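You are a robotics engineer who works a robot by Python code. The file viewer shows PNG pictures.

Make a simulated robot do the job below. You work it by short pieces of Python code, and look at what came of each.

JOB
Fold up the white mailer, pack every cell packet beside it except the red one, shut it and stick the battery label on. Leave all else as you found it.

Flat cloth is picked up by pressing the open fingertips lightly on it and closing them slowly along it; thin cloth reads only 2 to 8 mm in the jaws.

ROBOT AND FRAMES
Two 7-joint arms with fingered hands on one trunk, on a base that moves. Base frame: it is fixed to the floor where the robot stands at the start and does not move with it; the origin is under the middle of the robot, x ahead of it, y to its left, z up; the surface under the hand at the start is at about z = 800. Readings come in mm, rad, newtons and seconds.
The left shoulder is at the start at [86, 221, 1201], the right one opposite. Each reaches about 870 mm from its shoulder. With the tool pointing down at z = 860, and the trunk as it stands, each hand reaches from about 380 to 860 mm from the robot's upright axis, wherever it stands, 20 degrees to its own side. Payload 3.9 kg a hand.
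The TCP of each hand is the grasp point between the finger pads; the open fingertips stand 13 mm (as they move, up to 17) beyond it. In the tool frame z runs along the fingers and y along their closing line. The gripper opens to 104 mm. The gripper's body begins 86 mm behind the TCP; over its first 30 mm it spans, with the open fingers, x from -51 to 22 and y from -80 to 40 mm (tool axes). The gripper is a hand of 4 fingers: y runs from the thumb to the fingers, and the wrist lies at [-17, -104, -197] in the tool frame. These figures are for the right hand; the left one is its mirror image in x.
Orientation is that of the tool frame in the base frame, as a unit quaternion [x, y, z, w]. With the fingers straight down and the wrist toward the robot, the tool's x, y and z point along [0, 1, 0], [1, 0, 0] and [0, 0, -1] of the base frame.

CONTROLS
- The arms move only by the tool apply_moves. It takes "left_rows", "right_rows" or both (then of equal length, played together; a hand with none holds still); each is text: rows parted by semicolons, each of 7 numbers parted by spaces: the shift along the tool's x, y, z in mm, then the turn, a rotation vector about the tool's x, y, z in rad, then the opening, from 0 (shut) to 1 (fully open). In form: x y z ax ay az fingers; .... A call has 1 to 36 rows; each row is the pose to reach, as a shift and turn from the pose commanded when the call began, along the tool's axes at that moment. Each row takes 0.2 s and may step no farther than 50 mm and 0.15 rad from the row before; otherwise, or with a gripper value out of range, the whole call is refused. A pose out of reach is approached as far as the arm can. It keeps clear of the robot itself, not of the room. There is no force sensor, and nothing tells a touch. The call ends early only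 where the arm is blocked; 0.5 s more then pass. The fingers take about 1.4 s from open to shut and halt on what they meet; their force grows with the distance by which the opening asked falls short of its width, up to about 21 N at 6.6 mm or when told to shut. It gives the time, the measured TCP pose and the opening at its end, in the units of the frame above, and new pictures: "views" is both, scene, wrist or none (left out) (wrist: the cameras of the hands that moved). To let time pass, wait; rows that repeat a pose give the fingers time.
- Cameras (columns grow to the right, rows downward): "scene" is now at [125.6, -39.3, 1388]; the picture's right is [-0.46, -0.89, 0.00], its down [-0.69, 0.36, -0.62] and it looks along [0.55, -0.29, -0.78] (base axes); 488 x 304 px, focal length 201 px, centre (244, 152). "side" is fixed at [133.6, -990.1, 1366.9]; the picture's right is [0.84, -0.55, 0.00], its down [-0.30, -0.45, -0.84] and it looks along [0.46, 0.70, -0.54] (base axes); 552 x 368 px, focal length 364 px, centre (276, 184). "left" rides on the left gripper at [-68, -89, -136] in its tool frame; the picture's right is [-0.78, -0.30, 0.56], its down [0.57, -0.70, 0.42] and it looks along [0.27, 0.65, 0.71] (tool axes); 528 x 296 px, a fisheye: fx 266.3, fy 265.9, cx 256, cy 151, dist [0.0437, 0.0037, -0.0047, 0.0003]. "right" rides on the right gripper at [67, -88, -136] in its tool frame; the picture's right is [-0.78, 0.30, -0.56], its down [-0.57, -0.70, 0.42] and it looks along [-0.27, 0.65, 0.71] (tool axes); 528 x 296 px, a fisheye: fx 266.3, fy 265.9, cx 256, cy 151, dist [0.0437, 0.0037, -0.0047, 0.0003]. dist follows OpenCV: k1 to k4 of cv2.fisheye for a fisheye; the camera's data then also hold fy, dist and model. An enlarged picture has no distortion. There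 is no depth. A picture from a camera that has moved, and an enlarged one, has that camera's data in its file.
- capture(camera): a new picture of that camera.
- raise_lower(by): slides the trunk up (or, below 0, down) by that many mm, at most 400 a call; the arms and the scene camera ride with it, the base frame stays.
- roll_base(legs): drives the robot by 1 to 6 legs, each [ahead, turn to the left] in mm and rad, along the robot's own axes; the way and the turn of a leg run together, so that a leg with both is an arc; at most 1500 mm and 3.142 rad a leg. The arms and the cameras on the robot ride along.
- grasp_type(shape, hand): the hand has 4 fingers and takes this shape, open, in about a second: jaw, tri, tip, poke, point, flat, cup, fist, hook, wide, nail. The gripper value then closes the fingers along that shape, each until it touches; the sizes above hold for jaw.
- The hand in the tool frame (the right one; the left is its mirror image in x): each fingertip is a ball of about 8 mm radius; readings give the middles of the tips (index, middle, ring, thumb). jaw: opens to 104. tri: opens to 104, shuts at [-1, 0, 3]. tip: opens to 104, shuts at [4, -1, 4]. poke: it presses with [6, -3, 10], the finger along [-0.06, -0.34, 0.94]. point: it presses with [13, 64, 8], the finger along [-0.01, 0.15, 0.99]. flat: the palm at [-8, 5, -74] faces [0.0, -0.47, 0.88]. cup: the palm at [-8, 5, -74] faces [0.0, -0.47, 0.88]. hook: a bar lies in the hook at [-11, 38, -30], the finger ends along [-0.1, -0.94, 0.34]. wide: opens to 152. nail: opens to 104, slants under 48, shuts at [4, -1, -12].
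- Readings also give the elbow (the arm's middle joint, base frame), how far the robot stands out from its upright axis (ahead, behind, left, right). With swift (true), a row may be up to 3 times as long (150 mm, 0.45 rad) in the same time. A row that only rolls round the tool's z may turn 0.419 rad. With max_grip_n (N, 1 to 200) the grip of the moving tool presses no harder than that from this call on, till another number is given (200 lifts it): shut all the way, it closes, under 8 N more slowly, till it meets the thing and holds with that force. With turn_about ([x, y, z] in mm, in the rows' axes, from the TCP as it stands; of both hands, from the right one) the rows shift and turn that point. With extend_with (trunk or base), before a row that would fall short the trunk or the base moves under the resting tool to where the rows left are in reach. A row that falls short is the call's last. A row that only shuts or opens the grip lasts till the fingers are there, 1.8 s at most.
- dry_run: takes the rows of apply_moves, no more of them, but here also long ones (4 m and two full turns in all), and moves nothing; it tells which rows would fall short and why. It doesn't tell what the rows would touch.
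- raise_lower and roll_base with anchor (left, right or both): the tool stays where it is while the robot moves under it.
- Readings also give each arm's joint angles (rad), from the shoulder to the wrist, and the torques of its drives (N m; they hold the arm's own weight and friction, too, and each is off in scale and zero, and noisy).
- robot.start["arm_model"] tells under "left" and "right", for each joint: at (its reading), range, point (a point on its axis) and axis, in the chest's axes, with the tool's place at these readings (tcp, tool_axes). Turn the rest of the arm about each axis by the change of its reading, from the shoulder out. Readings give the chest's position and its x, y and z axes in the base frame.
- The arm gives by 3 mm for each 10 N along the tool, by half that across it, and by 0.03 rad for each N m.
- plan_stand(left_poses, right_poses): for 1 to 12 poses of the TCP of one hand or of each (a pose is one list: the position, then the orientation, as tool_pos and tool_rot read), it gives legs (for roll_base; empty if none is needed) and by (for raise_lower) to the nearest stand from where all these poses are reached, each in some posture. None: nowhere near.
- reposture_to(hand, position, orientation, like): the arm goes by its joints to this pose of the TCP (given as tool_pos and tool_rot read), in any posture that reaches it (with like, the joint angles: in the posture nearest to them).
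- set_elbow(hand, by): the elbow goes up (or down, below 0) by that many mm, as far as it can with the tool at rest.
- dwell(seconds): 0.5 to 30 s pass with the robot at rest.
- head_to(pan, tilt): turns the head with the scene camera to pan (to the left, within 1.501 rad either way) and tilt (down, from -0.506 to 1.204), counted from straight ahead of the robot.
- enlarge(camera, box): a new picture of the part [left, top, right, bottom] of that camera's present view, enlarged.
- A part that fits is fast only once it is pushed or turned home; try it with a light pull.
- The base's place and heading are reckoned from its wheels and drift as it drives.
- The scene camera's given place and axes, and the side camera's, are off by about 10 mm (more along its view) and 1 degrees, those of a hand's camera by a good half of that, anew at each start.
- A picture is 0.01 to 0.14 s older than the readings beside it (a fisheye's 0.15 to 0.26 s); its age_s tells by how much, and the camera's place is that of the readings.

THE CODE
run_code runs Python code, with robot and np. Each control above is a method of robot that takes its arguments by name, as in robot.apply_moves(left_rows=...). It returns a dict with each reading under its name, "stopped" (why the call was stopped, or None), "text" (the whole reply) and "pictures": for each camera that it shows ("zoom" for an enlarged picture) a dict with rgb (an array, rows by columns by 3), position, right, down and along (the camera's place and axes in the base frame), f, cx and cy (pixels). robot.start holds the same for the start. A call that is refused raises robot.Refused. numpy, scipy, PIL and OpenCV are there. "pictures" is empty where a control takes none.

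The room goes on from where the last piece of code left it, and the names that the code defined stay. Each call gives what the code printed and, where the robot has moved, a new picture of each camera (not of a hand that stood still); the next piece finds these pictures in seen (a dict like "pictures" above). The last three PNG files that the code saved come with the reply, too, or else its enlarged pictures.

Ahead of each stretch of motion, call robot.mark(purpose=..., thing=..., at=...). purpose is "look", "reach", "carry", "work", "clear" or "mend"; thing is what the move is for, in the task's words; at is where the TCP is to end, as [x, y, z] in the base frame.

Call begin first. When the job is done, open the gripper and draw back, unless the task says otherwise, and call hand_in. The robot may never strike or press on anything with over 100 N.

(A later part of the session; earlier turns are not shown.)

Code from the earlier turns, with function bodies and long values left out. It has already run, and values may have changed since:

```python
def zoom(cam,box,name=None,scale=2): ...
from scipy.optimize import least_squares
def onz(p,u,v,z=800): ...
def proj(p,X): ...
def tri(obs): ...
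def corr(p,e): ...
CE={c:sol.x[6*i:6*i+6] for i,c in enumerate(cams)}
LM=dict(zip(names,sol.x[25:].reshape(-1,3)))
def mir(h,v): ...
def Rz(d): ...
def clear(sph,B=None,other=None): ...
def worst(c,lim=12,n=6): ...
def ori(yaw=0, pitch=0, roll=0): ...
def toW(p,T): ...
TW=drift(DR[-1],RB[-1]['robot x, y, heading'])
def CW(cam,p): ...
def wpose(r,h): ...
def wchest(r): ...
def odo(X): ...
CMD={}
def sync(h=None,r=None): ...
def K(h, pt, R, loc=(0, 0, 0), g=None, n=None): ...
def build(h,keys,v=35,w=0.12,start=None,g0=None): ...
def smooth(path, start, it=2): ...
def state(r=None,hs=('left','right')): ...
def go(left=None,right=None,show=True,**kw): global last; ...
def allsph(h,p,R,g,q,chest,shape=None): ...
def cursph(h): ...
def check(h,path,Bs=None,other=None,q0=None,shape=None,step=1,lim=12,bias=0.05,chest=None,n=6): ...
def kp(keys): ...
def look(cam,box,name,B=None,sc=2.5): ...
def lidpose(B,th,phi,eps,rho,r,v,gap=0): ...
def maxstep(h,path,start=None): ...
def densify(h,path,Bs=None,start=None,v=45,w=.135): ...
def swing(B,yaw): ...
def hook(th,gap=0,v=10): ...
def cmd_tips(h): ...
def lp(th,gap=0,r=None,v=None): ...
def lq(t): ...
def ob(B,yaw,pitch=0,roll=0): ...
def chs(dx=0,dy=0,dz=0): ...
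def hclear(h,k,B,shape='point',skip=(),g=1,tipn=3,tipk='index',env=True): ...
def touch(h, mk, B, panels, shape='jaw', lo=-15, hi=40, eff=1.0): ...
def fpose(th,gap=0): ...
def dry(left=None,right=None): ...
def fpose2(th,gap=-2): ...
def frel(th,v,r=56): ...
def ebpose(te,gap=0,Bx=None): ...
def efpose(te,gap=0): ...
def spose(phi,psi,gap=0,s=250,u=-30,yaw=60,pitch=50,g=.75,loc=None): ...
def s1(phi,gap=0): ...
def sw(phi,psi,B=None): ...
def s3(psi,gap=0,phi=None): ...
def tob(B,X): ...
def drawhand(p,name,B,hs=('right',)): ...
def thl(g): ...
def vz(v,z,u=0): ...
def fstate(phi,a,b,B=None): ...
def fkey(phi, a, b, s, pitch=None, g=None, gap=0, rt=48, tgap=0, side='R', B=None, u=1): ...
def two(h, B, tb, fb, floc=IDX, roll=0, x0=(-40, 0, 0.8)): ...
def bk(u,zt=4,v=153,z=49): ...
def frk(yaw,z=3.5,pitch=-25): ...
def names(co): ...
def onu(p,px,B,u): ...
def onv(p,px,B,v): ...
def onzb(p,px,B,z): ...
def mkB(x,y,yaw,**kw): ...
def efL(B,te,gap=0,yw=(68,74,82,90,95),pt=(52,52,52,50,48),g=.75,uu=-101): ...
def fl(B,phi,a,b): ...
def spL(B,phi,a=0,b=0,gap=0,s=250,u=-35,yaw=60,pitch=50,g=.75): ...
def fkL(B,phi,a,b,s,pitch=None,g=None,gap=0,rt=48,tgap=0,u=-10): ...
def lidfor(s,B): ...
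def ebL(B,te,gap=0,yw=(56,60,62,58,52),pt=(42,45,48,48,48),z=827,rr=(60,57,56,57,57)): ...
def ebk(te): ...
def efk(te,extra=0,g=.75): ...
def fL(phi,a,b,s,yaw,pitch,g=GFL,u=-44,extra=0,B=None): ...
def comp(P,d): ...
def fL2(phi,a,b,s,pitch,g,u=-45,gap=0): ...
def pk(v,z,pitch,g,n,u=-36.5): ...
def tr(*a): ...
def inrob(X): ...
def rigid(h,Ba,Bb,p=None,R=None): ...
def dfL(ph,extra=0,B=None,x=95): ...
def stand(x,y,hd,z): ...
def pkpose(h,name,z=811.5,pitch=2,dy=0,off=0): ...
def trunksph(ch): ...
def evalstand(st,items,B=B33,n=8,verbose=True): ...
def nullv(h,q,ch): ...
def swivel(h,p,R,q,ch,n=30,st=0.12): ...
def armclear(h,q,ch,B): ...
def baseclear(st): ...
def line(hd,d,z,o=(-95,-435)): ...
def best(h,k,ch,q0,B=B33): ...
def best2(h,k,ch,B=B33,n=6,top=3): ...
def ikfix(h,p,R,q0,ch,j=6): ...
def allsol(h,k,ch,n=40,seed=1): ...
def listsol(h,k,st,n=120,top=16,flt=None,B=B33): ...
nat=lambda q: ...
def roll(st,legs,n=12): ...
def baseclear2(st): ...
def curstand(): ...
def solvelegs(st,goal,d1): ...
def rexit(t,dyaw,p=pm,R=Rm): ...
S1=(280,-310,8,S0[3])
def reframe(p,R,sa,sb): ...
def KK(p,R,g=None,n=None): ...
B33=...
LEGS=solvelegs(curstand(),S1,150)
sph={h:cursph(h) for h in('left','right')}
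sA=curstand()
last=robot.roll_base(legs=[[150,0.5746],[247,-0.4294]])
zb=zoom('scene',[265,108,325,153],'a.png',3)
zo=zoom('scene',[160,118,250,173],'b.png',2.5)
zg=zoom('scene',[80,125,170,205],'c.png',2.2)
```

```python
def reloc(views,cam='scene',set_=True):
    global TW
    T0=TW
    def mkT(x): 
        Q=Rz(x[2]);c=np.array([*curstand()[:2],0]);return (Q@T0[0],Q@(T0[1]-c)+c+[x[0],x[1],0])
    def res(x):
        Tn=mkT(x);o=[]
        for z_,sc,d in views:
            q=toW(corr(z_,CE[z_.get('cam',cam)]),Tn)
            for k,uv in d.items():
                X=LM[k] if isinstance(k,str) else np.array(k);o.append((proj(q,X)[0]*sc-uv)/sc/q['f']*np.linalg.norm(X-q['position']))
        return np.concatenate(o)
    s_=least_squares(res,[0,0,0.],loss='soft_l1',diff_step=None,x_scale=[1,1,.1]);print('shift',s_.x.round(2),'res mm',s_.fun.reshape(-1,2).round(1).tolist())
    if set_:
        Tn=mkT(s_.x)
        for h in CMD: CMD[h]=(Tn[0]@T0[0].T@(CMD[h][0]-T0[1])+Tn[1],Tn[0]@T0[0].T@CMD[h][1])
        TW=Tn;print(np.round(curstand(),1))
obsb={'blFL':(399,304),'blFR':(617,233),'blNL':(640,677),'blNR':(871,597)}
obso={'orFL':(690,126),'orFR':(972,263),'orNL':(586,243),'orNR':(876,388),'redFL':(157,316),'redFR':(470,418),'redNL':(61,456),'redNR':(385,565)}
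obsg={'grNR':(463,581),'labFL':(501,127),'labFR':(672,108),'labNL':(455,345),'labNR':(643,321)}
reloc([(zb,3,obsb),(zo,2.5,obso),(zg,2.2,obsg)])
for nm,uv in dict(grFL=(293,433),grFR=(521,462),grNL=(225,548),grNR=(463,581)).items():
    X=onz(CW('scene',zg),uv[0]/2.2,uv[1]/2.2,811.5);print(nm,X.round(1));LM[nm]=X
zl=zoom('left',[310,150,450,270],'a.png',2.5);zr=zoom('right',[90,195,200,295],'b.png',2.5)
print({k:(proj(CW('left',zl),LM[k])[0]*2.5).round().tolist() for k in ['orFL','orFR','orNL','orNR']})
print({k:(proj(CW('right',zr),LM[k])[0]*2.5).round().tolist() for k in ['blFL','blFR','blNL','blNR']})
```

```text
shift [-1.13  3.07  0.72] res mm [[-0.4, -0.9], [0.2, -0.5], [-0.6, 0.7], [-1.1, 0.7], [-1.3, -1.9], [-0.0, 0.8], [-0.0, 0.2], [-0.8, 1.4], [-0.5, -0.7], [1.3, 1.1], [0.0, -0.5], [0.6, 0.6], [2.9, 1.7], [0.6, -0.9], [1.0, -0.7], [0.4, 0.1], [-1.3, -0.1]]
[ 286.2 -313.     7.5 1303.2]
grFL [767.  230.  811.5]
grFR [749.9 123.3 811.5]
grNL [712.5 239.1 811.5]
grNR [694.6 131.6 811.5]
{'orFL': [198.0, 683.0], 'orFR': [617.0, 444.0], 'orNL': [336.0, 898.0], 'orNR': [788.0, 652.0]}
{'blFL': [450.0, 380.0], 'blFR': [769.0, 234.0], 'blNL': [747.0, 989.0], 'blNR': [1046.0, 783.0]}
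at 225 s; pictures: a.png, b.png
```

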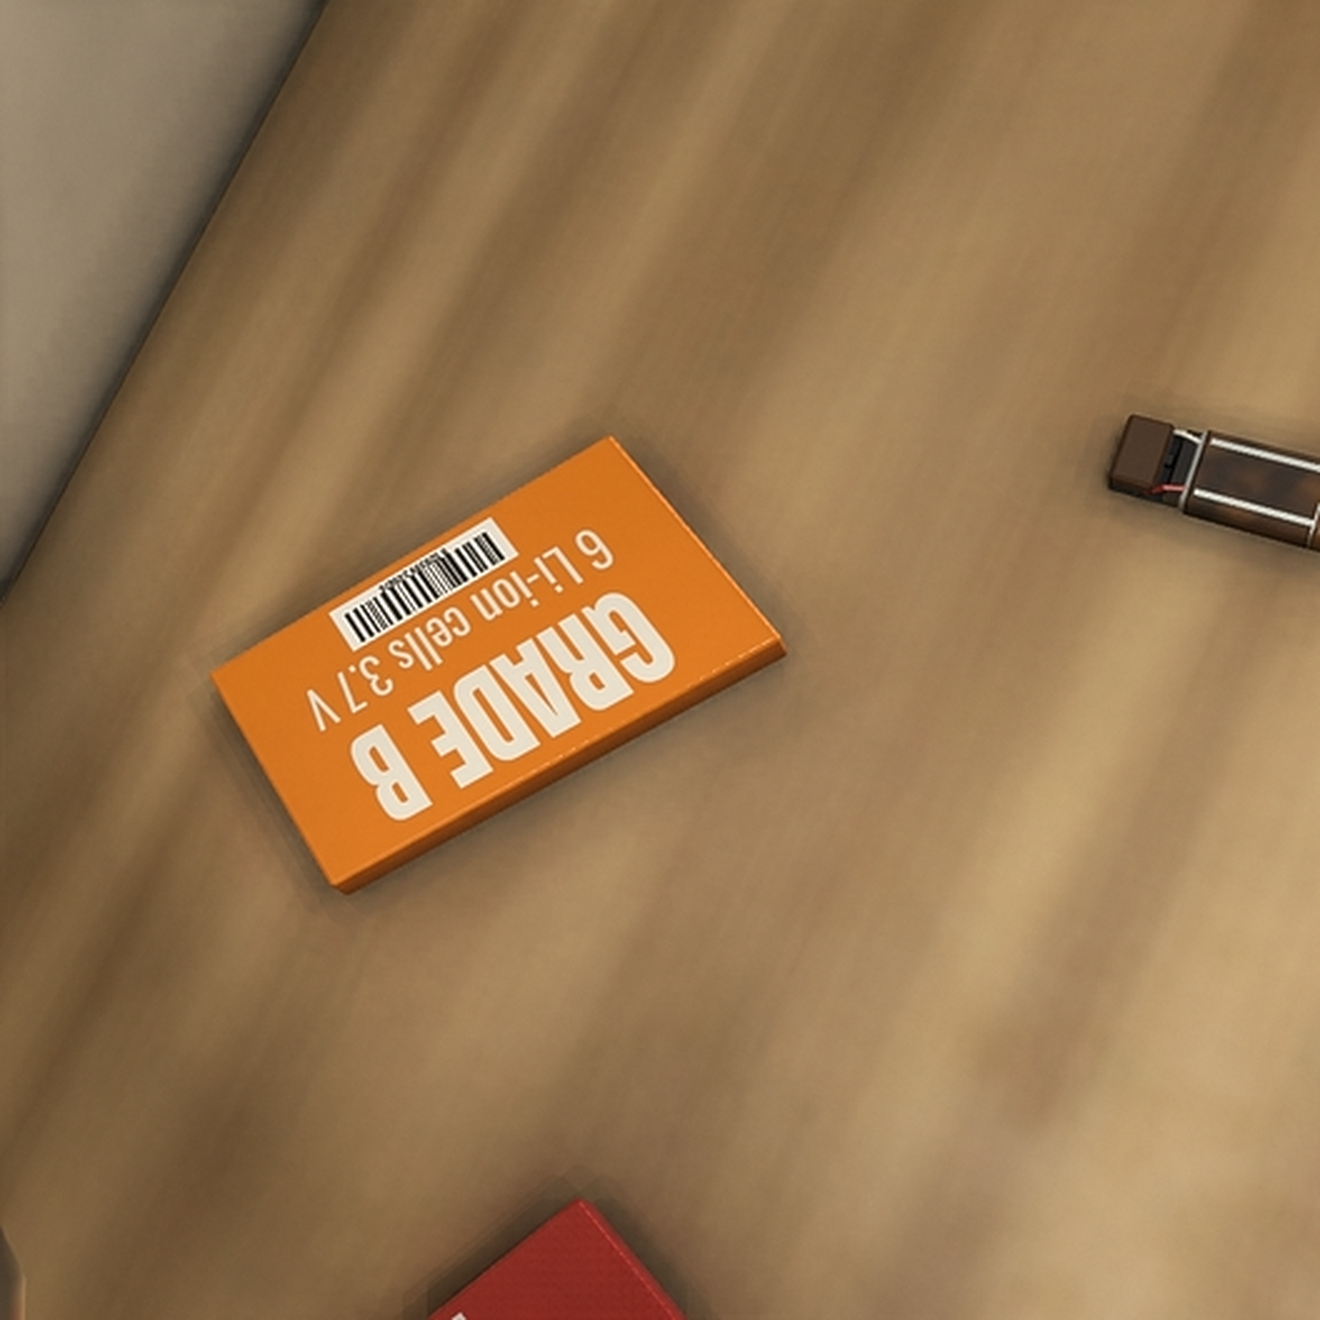

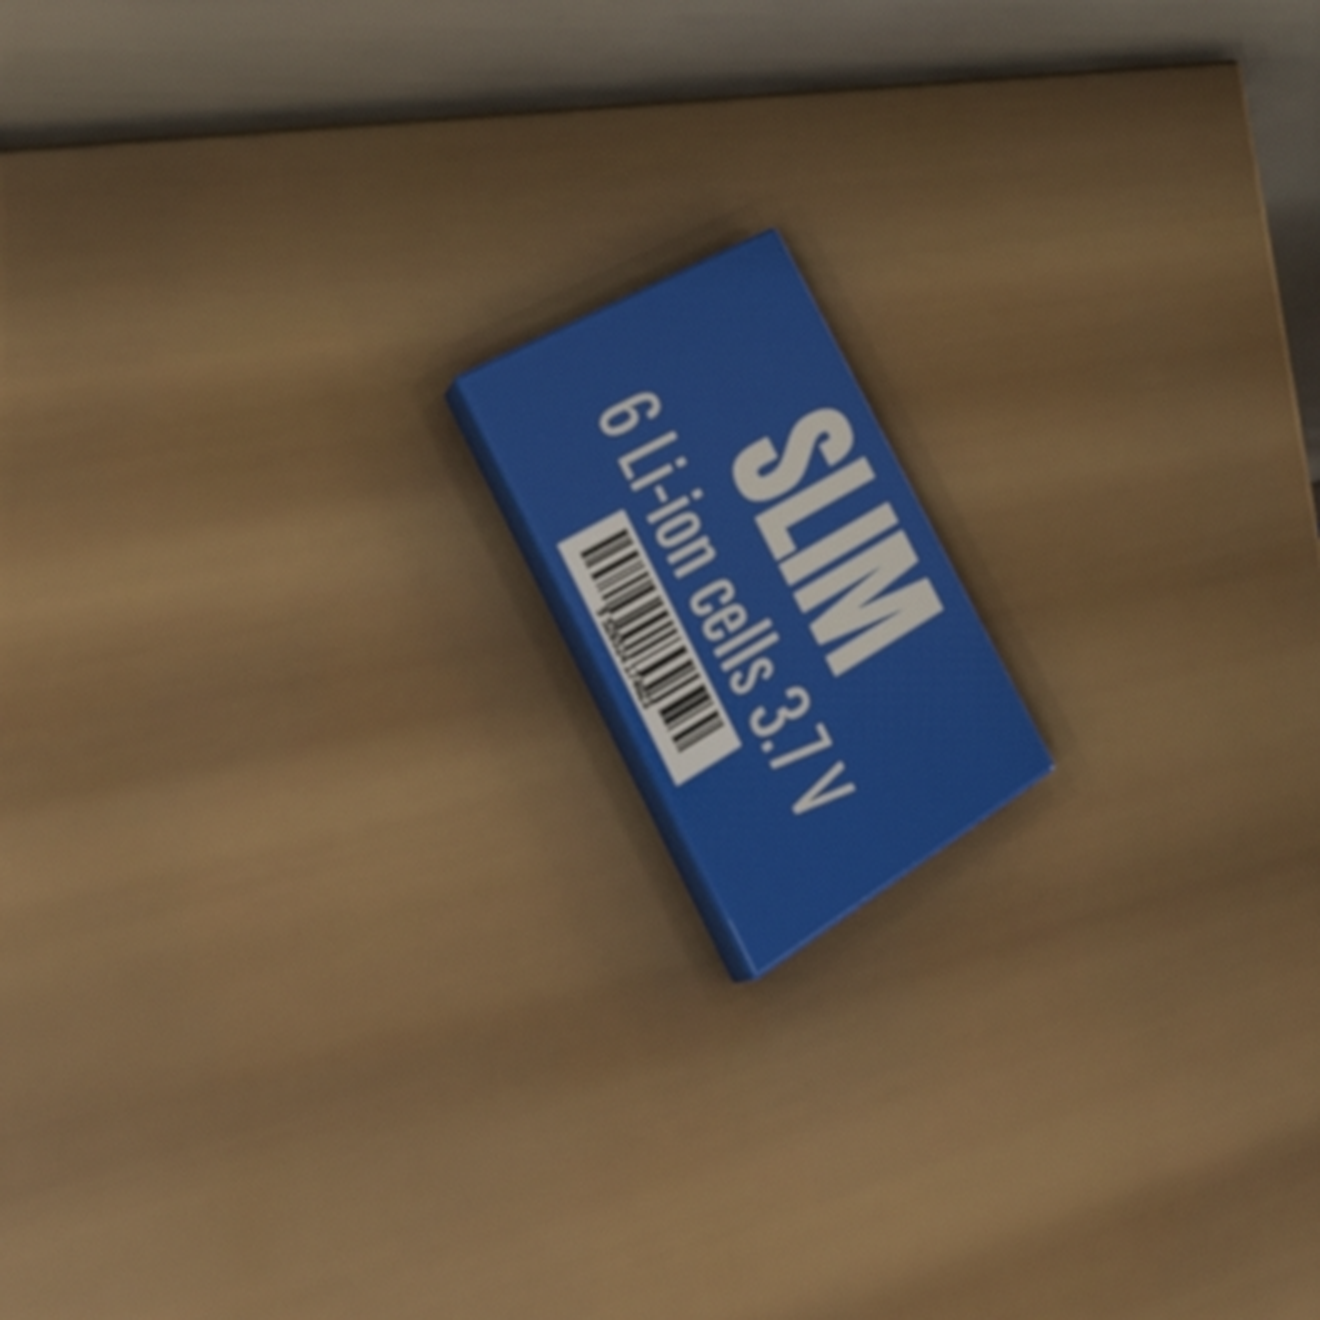

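```python
def pk(names):
    P=np.array([LM[k][:2] for k in names]);c=P.mean(0);u,s_,vt=np.linalg.svd(P-c);d=vt[1]*np.sign(vt[1][0]);return c,np.degrees(np.arctan2(d[1],d[0]))
zlW,zrW=CW('left',zl),CW('right',zr)
for k,uv in dict(orFL=(212,677),orFR=(611,436),orNL=(333,885),orNR=(781,637)).items(): LM[k+'2']=onz(zlW,uv[0]/2.5,uv[1]/2.5,811.5);print(k,(LM[k+'2']-LM[k]).round(1),tri([(zlW,uv[0]/2.5,uv[1]/2.5),(CW('scene',zo),obso[k][0]/2.5,obso[k][1]/2.5)]))
for k,uv in dict(blFL=(457,381),blFR=(774,229),blNL=(755,978),blNR=(1055,767)).items(): LM[k+'2']=onz(zrW,uv[0]/2.5,uv[1]/2.5,811.5);print(k,(LM[k+'2']-LM[k]).round(1),tri([(zrW,uv[0]/2.5,uv[1]/2.5),(CW('scene',zb),obsb[k][0]/3,obsb[k][1]/3)]))
PK={'blue':pk(['blFL2','blFR2','blNL2','blNR2']),'orange':pk(['orFL2','orFR2','orNL2','orNR2']),'green':pk(['grFL','grFR','grNL','grNR'])};print(PK)
def pkpose(h,name,z=812.3,pitch=0.7,dy=0,g=.8,n=None):
    c,yw=PK[name];return K(h,[*c,z],ori(yw+dy,pitch),(-2,0,0),g=g,n=n)
PR=build('right',[pkpose('right','blue',900,dy=4),pkpose('right','blue',838)],v=34,w=.09)
PL=build('left',[pkpose('left','orange',900),pkpose('left','orange',838)],v=34,w=.09)
PR=smooth(PR,CMD['right'],1);PL=smooth(PL,CMD['left'],1)
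check('right',PR+kp([pkpose('right','blue')]),B33,lim=60,n=3);check('left',PL+kp([pkpose('left','orange')]),B33,lim=70,n=3)
dry(left=PL+kp([pkpose('left','orange')]),right=PR+kp([pkpose('right','blue')]))
```

```text
orFL [-2.9 -2.8  0.9] (array([ 998.5 , -188.37,  812.74]), [0.5, 0.5])
orFR [ 2.1 -1.5 -0.6] (array([ 940.62, -280.46,  812.58]), [0.7, 0.7])
orNL [ 1.6 -2.2  0.2] (array([ 953.04, -158.73,  811.19]), [1.3, 1.3])
orNR [ 1.9 -2.1  1.4] (array([ 894.7 , -251.41,  811.18]), [0.8, 0.8])
blFL [-0.4 -1.   0.1] (array([1013.95, -489.88,  810.08]), [0.3, 0.3])
blFR [ 1.  -1.1 -0.9] (array([1033.24, -541.38,  810.38]), [0.5, 0.5])
blNL [ 1.2 -1.   1.5] (array([ 911.69, -527.85,  809.52]), [0.3, 0.3])
blNR [ 2.1 -2.1 -0.4] (array([ 930.68, -579.56,  810.07]), [0.3, 0.3])
{'blue': (array([ 972.22, -534.67]), np.float64(-69.73229155812406)), 'orange': (array([ 947.38, -220.55]), np.float64(-32.16878325352465)), 'green': (array([731.01, 181.01]), np.float64(-9.399025877638342))}
0 [ 954. -534. 1100.] [ 0.8  1.  -0.7  1.8  0.5 -1.8  1.6]  index/wall:56
1 [ 957. -534. 1067.] [ 0.8  0.9 -0.8  1.8  0.5 -1.7  1.6]  index/wall:54
2 [ 961. -534. 1033.] [ 0.8  0.9 -0.8  1.7  0.5 -1.7  1.7]  index/wall:53
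3 [ 964. -534. 1000.] [ 0.8  0.9 -0.9  1.6  0.5 -1.7  1.8]  index/wall:52
4 [ 967. -534.  967.] [ 0.8  0.8 -0.9  1.5  0.5 -1.7  1.9]  index/wall:51
5 [ 971. -534.  933.] [ 0.8  0.8 -1.   1.4  0.5 -1.6  1.9]  index/wall:50 palm/wall:58
6 [ 973. -534.  901.] [ 0.8  0.7 -1.   1.3  0.5 -1.6  2. ]  palm/wall:48 index/wall:50
7 [ 974. -534.  869.] [ 0.8  0.6 -1.   1.1  0.4 -1.5  2. ]  palm/wall:43 index/wall:51 index/table:57
8 [ 974. -534.  838.] [ 0.8  0.5 -1.   1.   0.4 -1.5  2.1]  index/table:26 mid/table:26 thumb/table:26
9 [ 974. -534.  812.] [ 0.8  0.5 -1.1  0.9  0.4 -1.4  2.1]  index/table:1 mid/table:1 thumb/table:1
0 [ 913. -153. 1104.] [ 1.4  1.1 -1.5  1.8  1.4 -0.7  0.5]  
1 [ 918. -163. 1075.] [ 1.4  1.  -1.5  1.8  1.3 -0.7  0.5]  
2 [ 923. -173. 1046.] [ 1.3  1.  -1.5  1.7  1.2 -0.7  0.5]  ring/wall:69
3 [ 927. -183. 1017.] [ 1.3  0.9 -1.5  1.7  1.1 -0.7  0.5]  ring/wall:64
4 [ 932. -193.  987.] [ 1.2  0.8 -1.5  1.6  1.1 -0.6  0.6]  ring/wall:59
5 [ 937. -203.  958.] [ 1.2  0.7 -1.5  1.5  1.  -0.6  0.6]  ring/wall:54 mid/wall:69
6 [ 942. -212.  929.] [ 1.2  0.7 -1.5  1.4  1.  -0.6  0.5]  ring/wall:49 mid/wall:64
7 [ 945. -220.  900.] [ 1.1  0.6 -1.5  1.3  1.  -0.6  0.5]  ring/wall:46 mid/wall:61 palm/wall:69
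8 [ 946. -222.  869.] [ 1.1  0.5 -1.5  1.2  1.  -0.5  0.5]  ring/wall:44 index/table:57 mid/table:57
9 [ 946. -222.  838.] [ 1.   0.5 -1.5  1.1  1.  -0.5  0.4]  index/table:26 mid/table:26 thumb/table:26
10 [ 946. -222.  812.] [ 1.   0.4 -1.5  1.   1.  -0.4  0.4]  index/table:1 mid/table:1 thumb/table:1
dry: every row is in reach
at 225 s; pictures: scene, side
```

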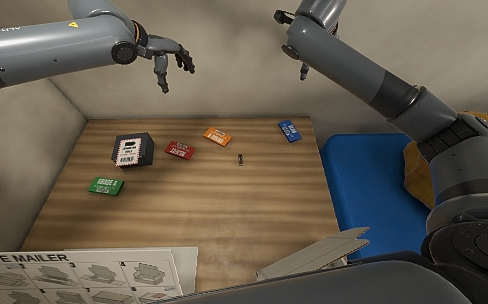

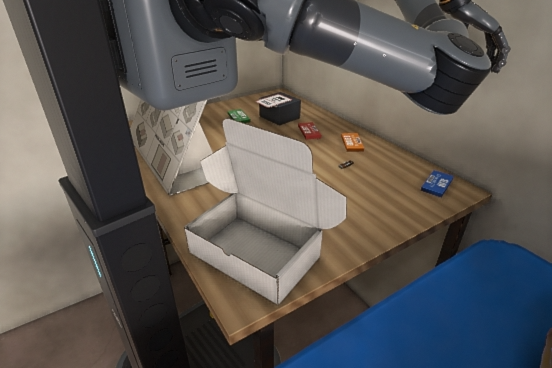

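```python
robot.mark(purpose='reach',thing='blue and orange cell packets',at=odo(pkpose('right','blue')['p']))
go(left=PL,right=PR)
for h in('left','right'): print(h,worst(clear(cursph(h),B33),70,5))
```

```text
left tcp [ 946.6 -223.1  838.3] err [ 0.3 -0.8  0.3] rot err [ 0.2 -0.  -0.2] w 82.2 q [ 1.13  0.46 -1.66  1.1   1.02 -0.39  0.57] el [610.0, -4.5, 1198.4] 
   tips [[982.6, -258.8, 834.5], [993.8, -240.2, 835.3], [1006.5, -220.9, 838.6], [904.0, -195.9, 834.4]] loc [[-10.9, 49.5, 4.3], [10.8, 49.0, 3.6], [33.9, 49.4, 0.3], [0.1, -50.6, 3.4]] tau [17.98, 2.58, 7.14, 1.35, -0.75, 0.64, 0.27]
right tcp [ 974.5 -531.   841.1] err [0.4 3.  3.1] rot err [ 0.   0.  -0.1] w 84.7 q [ 0.74  0.47 -0.91  0.96  0.3  -1.49  1.99] el [616.7, -585.7, 1123.0] 
   tips [[1002.1, -573.0, 837.1], [981.0, -580.9, 837.8], [959.3, -588.7, 840.3], [956.8, -483.8, 837.3]] loc [[11.5, 48.9, 4.6], [-11.1, 49.1, 3.9], [-34.1, 49.0, 1.4], [-0.3, -50.4, 3.2]] tau [14.74, 5.81, 4.83, 4.95, -1.35, -0.25, 0.05]
chest z 1303.4 clock 227.3 stopped None
left index/table:26 mid/table:27 thumb/table:27 ring/table:31 ring/wall:44
right mid/table:29 index/table:29 thumb/table:29 ring/table:33 palm/wall:38
at 227 s; pictures: scene, right, left, side
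```

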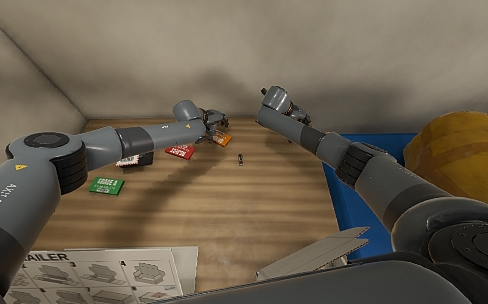

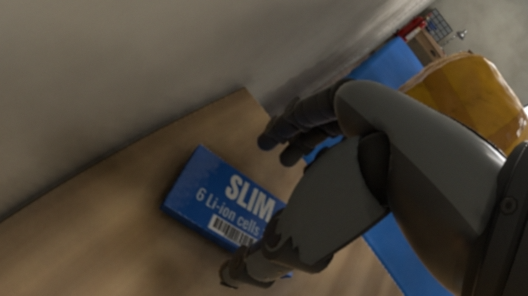

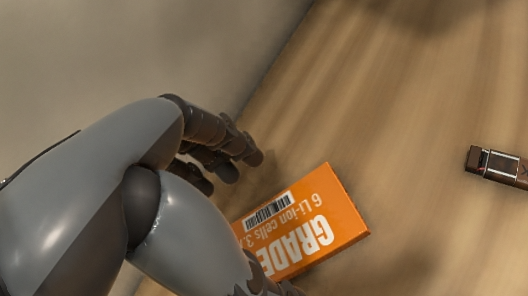

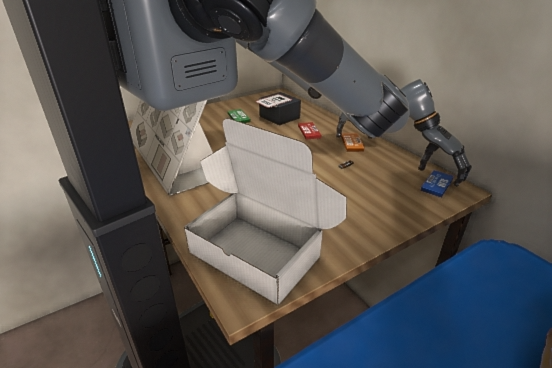

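```python
print({k:proj(CW('left',seen['left']),LM[k])[0].round().tolist() for k in ['orFR2','orNR2']},{k:proj(CW('right',seen['right']),LM[k])[0].round().tolist() for k in ['blFL2','blFR2']})
eR=wpose(last,'right')[0]-CMD['right'][0];eL=wpose(last,'left')[0]-CMD['left'][0]
def down(h,name,e):
    ks=[pkpose(h,name,822,g=.76,n=1),pkpose(h,name,814,g=.72,n=1),pkpose(h,name,812.3,g=.7,n=1)]
    P=comp(kp(ks),-e);return P+[(P[-1][0],P[-1][1],0.)]
robot.mark(purpose='reach',thing='blue and orange cell packets',at=odo(pkpose('right','blue')['p']))
go(left=down('left','orange',eL),right=down('right','blue',eR),max_grip_n=10)
```

```text
{'orFR2': [327.0, 161.0], 'orNR2': [367.0, 227.0]} {'blFL2': [162.0, 202.0], 'blFR2': [198.0, 143.0]}
left tcp [ 944.3 -220.9  812.3] err [-1.8  0.5  0.3] rot err [ 0.3  0.  -0.2] w 50.1 q [ 1.1   0.39 -1.67  1.    1.06 -0.35  0.52] el [609.7, -19.2, 1189.6] 
   tips [[964.8, -246.1, 808.2], [977.4, -228.9, 809.1], [988.8, -211.0, 811.1], [913.2, -200.9, 808.5]] loc [[-10.3, 30.8, 4.3], [11.0, 32.2, 3.5], [32.3, 32.3, 1.6], [0.2, -37.0, 3.5]] tau [18.19, 1.48, 5.9, 0.96, -0.54, 0.75, 0.21]
right tcp [ 973.6 -534.4  813. ] err [-0.2  2.6  3.8] rot err [ 0.3 -0.2  0. ] w 49.5 q [ 0.75  0.42 -0.93  0.83  0.3  -1.4   2.  ] el [615.6, -571.3, 1120.5] 
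   tips [[993.8, -560.8, 809.5], [974.6, -568.8, 808.4], [954.7, -575.2, 812.4], [961.3, -500.9, 809.3]] loc [[9.8, 31.7, 3.8], [-11.0, 32.6, 4.8], [-31.8, 31.7, 0.7], [0.1, -35.7, 3.4]] tau [12.79, 5.56, 3.5, 2.47, -1.06, -0.48, 0.04]
chest z 1304.1 clock 229.8 stopped None
at 230 s; pictures: scene, right, left, side
```

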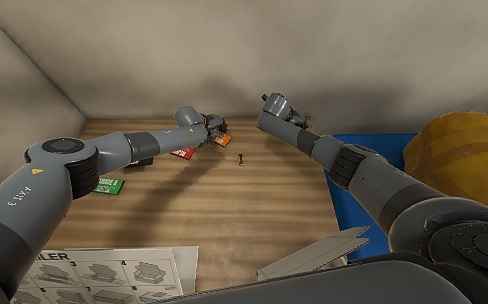

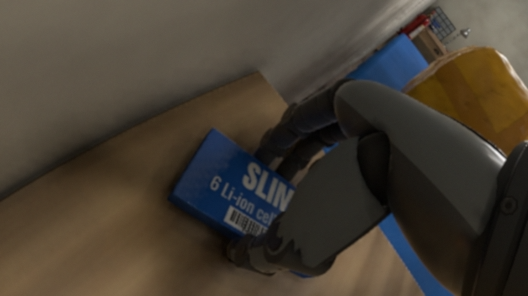

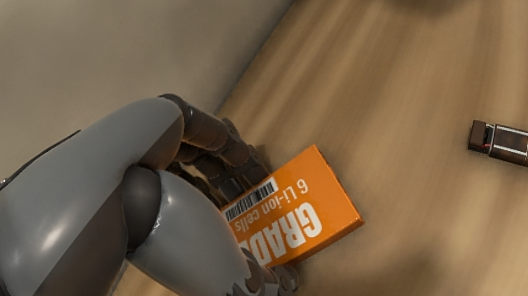

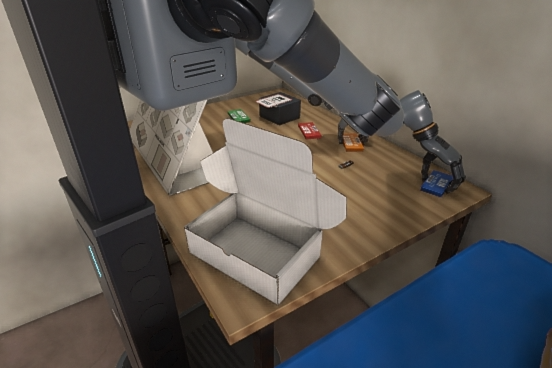

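```python
def pksph(h,p,R):
    X=np.array([[x,y,z] for x in np.linspace(-50,50,9) for y in (-23,-8,8,23) for z in (6,)],float)
    return {'pk':(mir(h,X+[-2,0,0])@R.T+p,np.full(len(X),7.))}
def sweep(sph,sA,legs,B,lim=80,n=4):
    for st in roll(sA,legs,n):
        o=[]
        for h in sph:
            s2={k:((X-[sA[0],sA[1],0])@Rz(st[2]-sA[2]).T+[st[0],st[1],0],r) for k,(X,r) in sph[h].items()}
            o.append(worst(clear(s2,B),lim,2))
        print(np.round(st),o,worst(clear(trunksph(stand(*st)),B),lim,1),np.round(baseclear2(st)))
pR,RR_=CMD['right'];pL,RL_=CMD['left']
PR=build('right',[KK(pR+[0,0,8],RR_,0,1),KK(pR+[0,0,28],RR_,0,1),KK([950,-590,930],ori(-52,1),0),KK([905,-690,985],ori(-18,1),0)],v=30,w=.1)
PL=build('left',[KK(pL+[0,0,8],RL_,0,1),KK(pL+[0,0,28],RL_,0,1),KK([915,-222,960],ori(-28,1),0),KK([840,-240,1110],ori(-20,1),0)],v=32,w=.1)
PR=PR[:2]+smooth(PR[2:],PR[1][:2],1);PL=PL[:2]+smooth(PL[2:],PL[1][:2],1)
qRe=check('right',PR,B33,lim=50,n=2,step=3);qLe=check('left',PL,B33,lim=50,n=2,step=3)
ch=wchest(last);sA=curstand()
sph={h:dict(allsph(h,*P[-1][:2],.55,q,ch),**pksph(h,*P[-1][:2])) for h,P,q in(('left',PL,qLe),('right',PR,qRe))}
sweep(sph,sA,[(-360,0)],B33,n=6);dry(left=PL,right=PR)
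```

```text
0 [ 974. -537.  817.] [ 0.7  0.4 -0.9  0.8  0.3 -1.4  2. ]  index/table:5 mid/table:5
3 [ 962. -563.  884.] [ 0.6  0.6 -0.8  1.3  0.3 -1.5  1.8]  
6 [ 942. -607.  939.] [ 0.5  0.9 -0.7  1.6  0.3 -1.5  1.6]  
9 [ 920. -657.  967.] [ 0.3  1.2 -0.6  1.8  0.5 -1.2  1.3]  
11 [ 905. -690.  985.] [ 0.2  1.4 -0.5  1.9  0.7 -1.   1.2]  
0 [ 946. -221.  820.] [ 1.1  0.4 -1.6  1.   1.  -0.4  0.5]  index/table:8 mid/table:8
3 [ 931. -222.  900.] [ 1.1  0.6 -1.5  1.4  0.9 -0.6  0.7]  
6 [ 902. -225.  985.] [ 1.1  0.8 -1.4  1.7  0.8 -0.8  0.8]  
9 [ 865. -234. 1060.] [ 1.2  0.9 -1.3  1.9  0.8 -1.   0.9]  
11 [ 840. -240. 1110.] [ 1.2  0.9 -1.2  2.1  0.9 -1.2  1. ]  
[ 224. -317.    7. 1304.] ['', '']  [ 50.  94. 170.]
[ 164. -325.    7. 1304.] ['', '']  [ 50. 154. 162.]
[ 105. -333.    7. 1304.] ['', '']  [ 50. 213. 154.]
[  45. -341.    7. 1304.] ['', 'fore/tuck:72']  [ 59. 273. 146.]
[ -14. -349.    7. 1304.] ['pk/card:77', 'fore/tuck:73']  [ 92. 332. 139.]
[ -74. -357.    7. 1304.] ['pk/card:60 pk/tuck:68', 'pk/dustR:54 palm/tuck:69']  [139. 392. 131.]
dry: every row is in reach
at 230 s; pictures: scene, side
```

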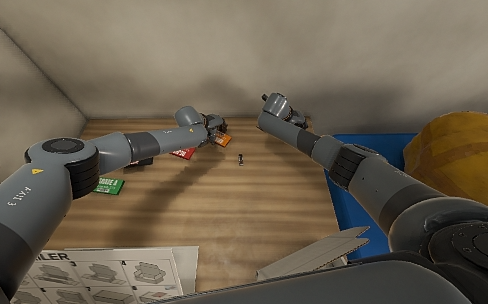

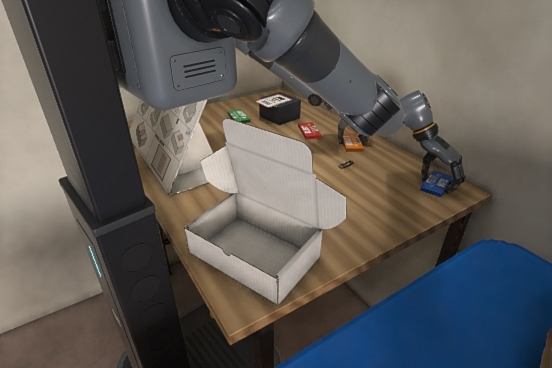

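```python
PR=build('right',[KK(pR+[0,0,8],RR_,0,1),KK(pR+[0,0,28],RR_,0,1),KK([950,-590,930],ori(-52,1),0),KK([905,-705,985],ori(-18,1),0)],v=30,w=.1)
PR=PR[:2]+smooth(PR[2:],PR[1][:2],1)
robot.mark(purpose='carry',thing='blue and orange cell packets',at=odo(PR[-1][0]))
go(left=PL,right=PR)
```

```text
left tcp [ 838.7 -241.7 1111.8] err [-1.3 -1.7  1.8] rot err [-0.1  0.2 -0.2] w 49.7 q [ 1.39  0.99 -1.38  2.1   0.94 -1.04  1.11] el [581.1, 106.0, 1330.7] 
   tips [[864.1, -262.0, 1108.0], [872.8, -242.5, 1108.7], [880.1, -223.6, 1111.9], [804.9, -229.2, 1108.6]] loc [[-10.3, 30.8, 4.3], [11.0, 32.2, 3.5], [31.3, 32.6, 0.3], [0.0, -36.1, 2.7]] tau [15.55, 2.18, 9.41, 0.77, -1.28, 0.4, 0.27]
right tcp [ 902.  -700.3  986.7] err [-3.   4.7  1.7] rot err [-0.1  0.1  0. ] w 49.8 q [ 0.19  1.46 -0.56  1.87  0.7  -0.9   1.2 ] el [469.0, -803.0, 1264.3] 
   tips [[935.1, -699.4, 983.2], [929.6, -720.8, 982.4], [922.6, -740.9, 987.8], [868.1, -689.2, 982.7]] loc [[11.1, 31.2, 4.0], [-11.0, 32.6, 4.8], [-32.3, 32.2, -0.5], [0.1, -35.7, 3.4]] tau [8.38, 12.52, 9.26, 1.86, -1.18, 0.3, 0.09]
chest z 1302.9 clock 233.4 stopped None
at 233 s; pictures: scene, right, left, side
```

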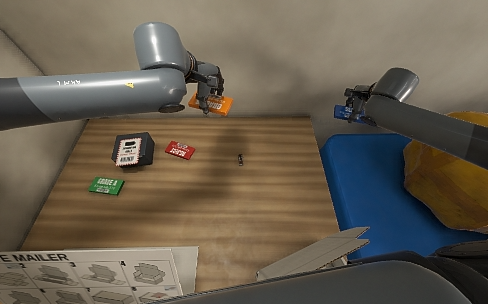

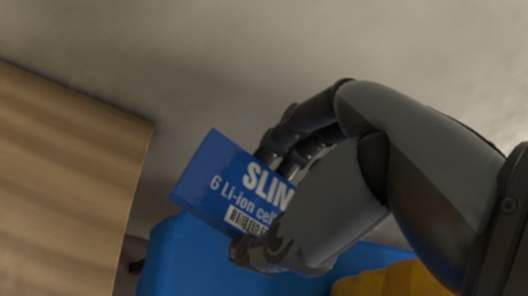

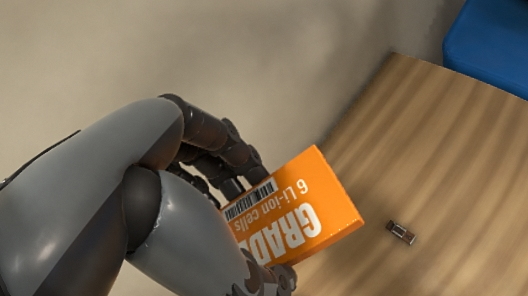

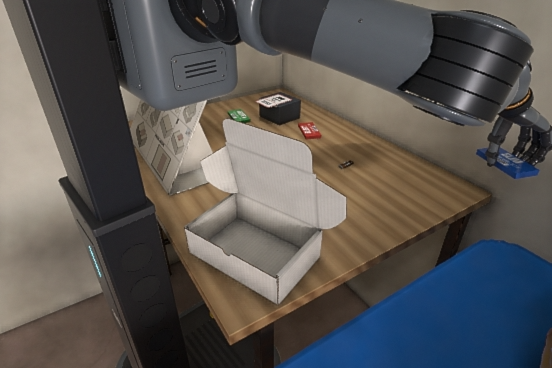

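```python
zd1=CW('scene',zoom('scene',[102,126,162,174],'a.png',2.8));zd2=CW('side',zoom('side',[245,85,315,131],'b.png',2.5))
robot.mark(purpose='carry',thing='blue and orange cell packets',at=odo([545,-745,985]))
sA=curstand();C0=dict(CMD)
def drive(legs,**kw):
    global last
    sA=curstand();last=robot.roll_base(legs=[[float(a),float(b)] for a,b in legs],**kw);sB=curstand()
    E={h:None for h in CMD};sync();print('stopped',last['stopped'],'stand',np.round(sB,1))
drive([(-360,0)]);state()
```

```text
stopped None stand [ -71.3 -359.8    7.8 1304.5]
left tcp [ 483.3 -285.9 1111.6] err [0. 0. 0.] rot err [0. 0. 0.] w 49.6 q [ 1.38  0.99 -1.38  2.1   0.93 -1.04  1.13] el [223.7, 67.9, 1327.3] 
   tips [[509.0, -305.9, 1108.0], [516.2, -284.9, 1108.2], [524.4, -267.2, 1112.0], [449.3, -273.9, 1108.1]] loc [[-10.3, 30.8, 4.3], [11.9, 30.6, 4.1], [31.3, 32.6, 0.3], [0.0, -36.1, 2.7]] tau [15.78, 2.58, 9.4, 1.03, -1.3, 0.45, 0.27]
right tcp [ 549.2 -747.1  987.5] err [0. 0. 0.] rot err [0. 0. 0.] w 49.6 q [ 0.19  1.46 -0.56  1.87  0.7  -0.9   1.2 ] el [116.3, -841.9, 1262.3] 
   tips [[582.3, -746.1, 984.0], [577.0, -767.5, 983.2], [570.0, -787.7, 988.6], [516.0, -735.8, 983.5]] loc [[11.1, 31.2, 4.0], [-11.0, 32.6, 4.8], [-32.3, 32.2, -0.5], [0.7, -35.1, 3.4]] tau [8.38, 12.15, 9.16, 1.82, -1.27, 0.43, 0.1]
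chest z 1304.5 clock 236.2 stopped None
at 236 s; pictures: scene, right, left, side, a.png, b.png
```

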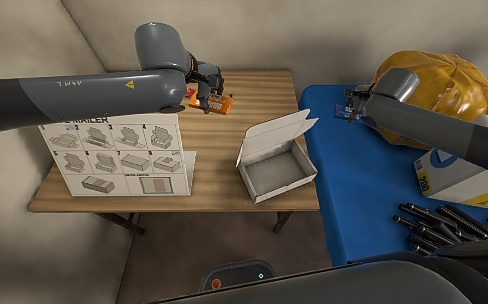

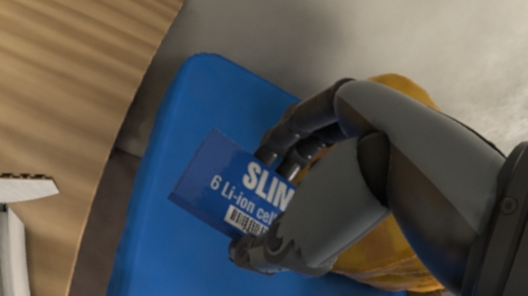

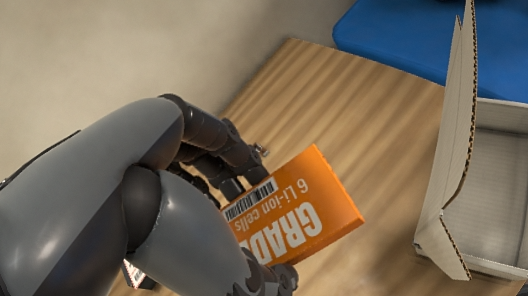

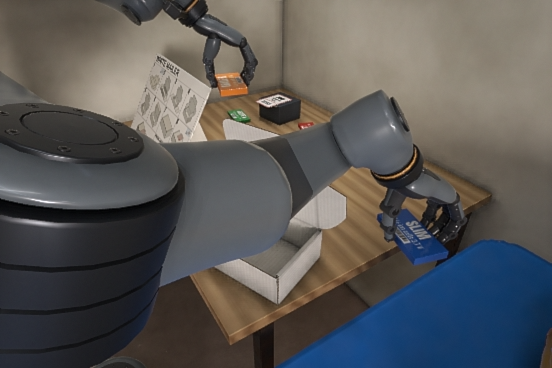

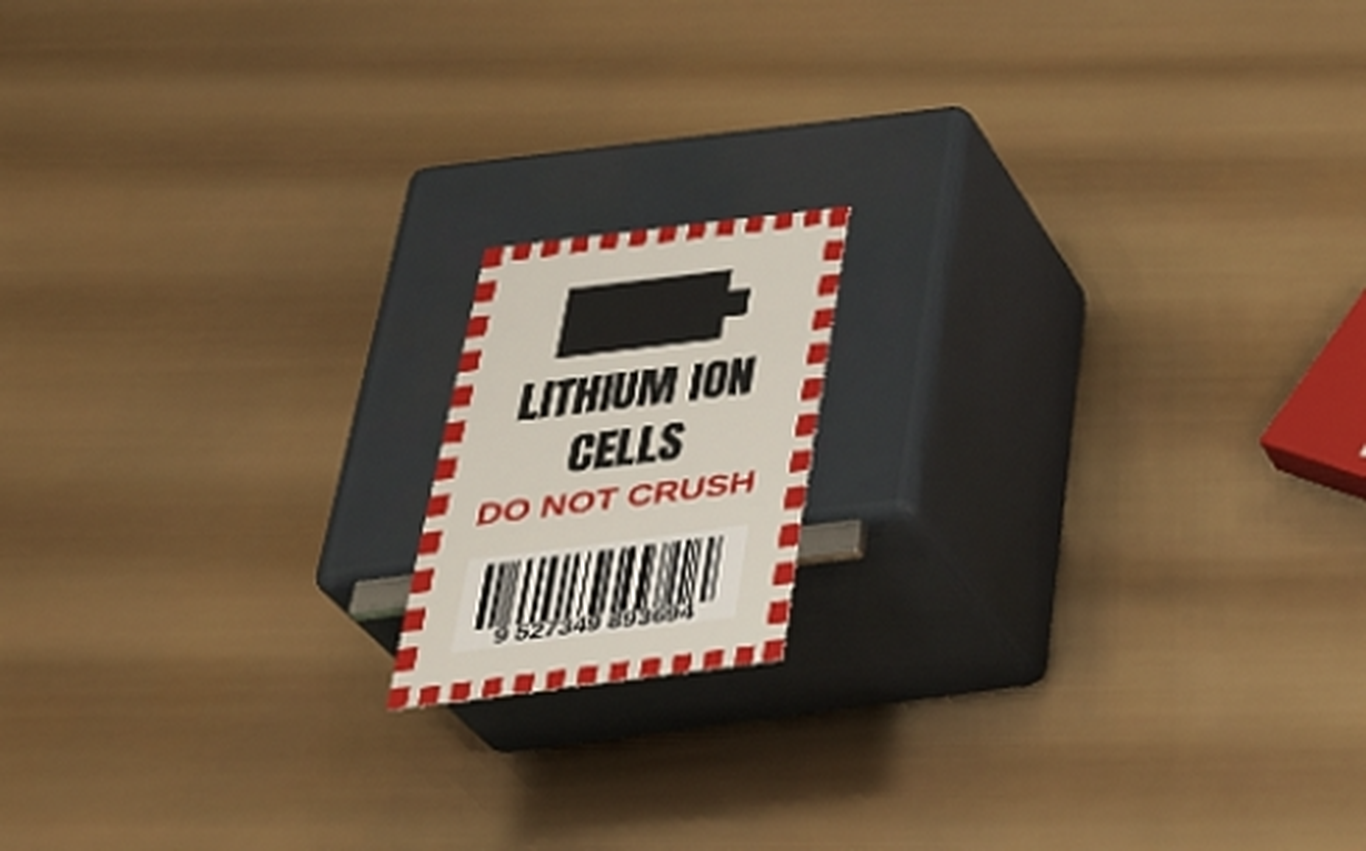

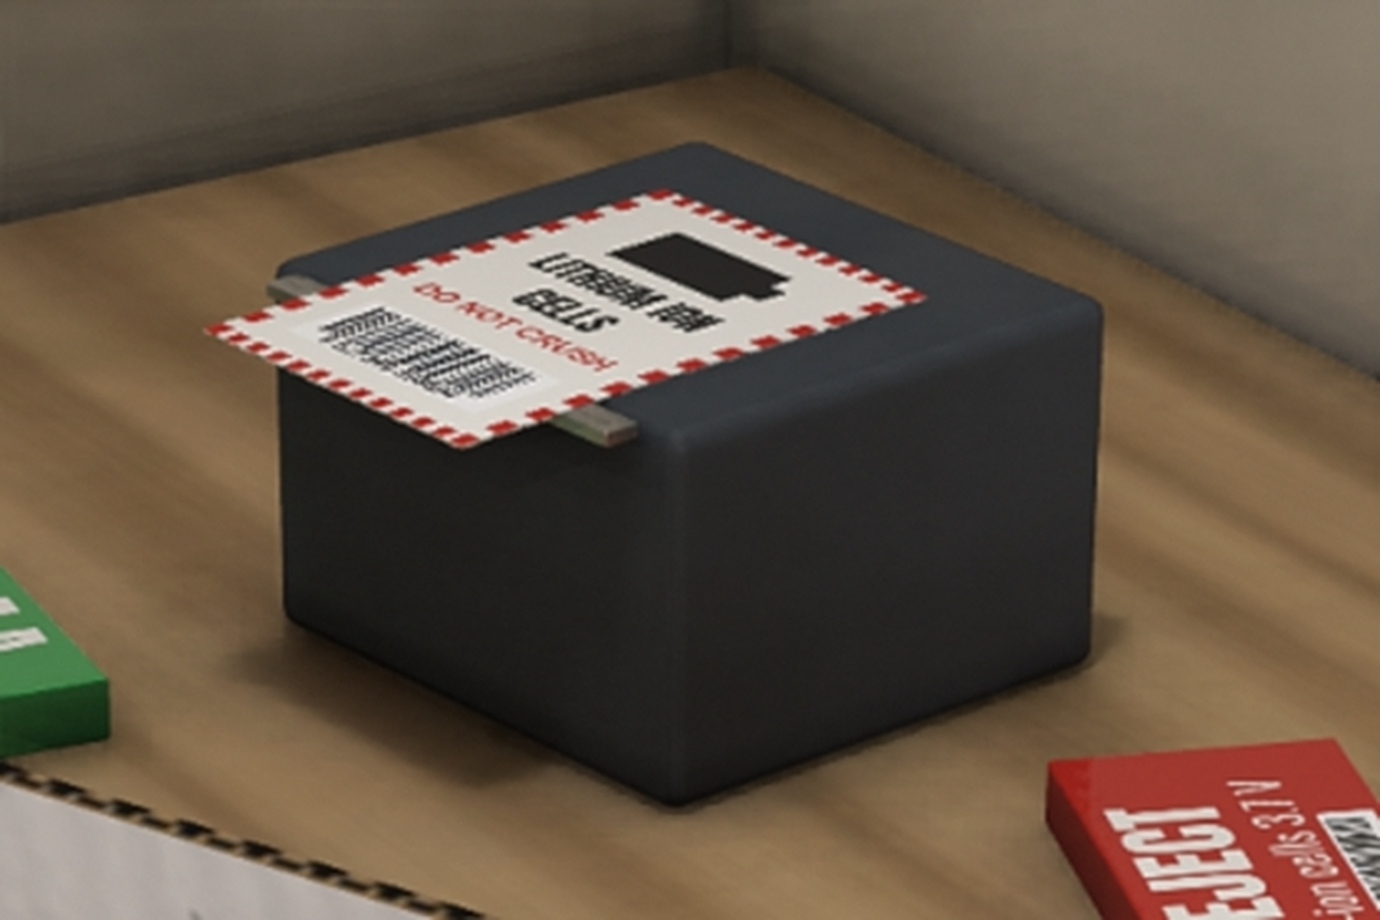

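```python
p=look('scene',[222,100,332,215],'c.png',B33,3.2)
z2=zoom('scene',[150,105,210,205],'a.png',3);print({k:(proj(CW('scene',z2),LM[k])[0]*3).round().tolist() for k in ['cardB','cardF','cardTR']})
```

```text
{'cardB': [875.0, 428.0], 'cardF': [819.0, 836.0], 'cardTR': [696.0, 90.0]}
at 236 s; pictures: c.png, a.png
```

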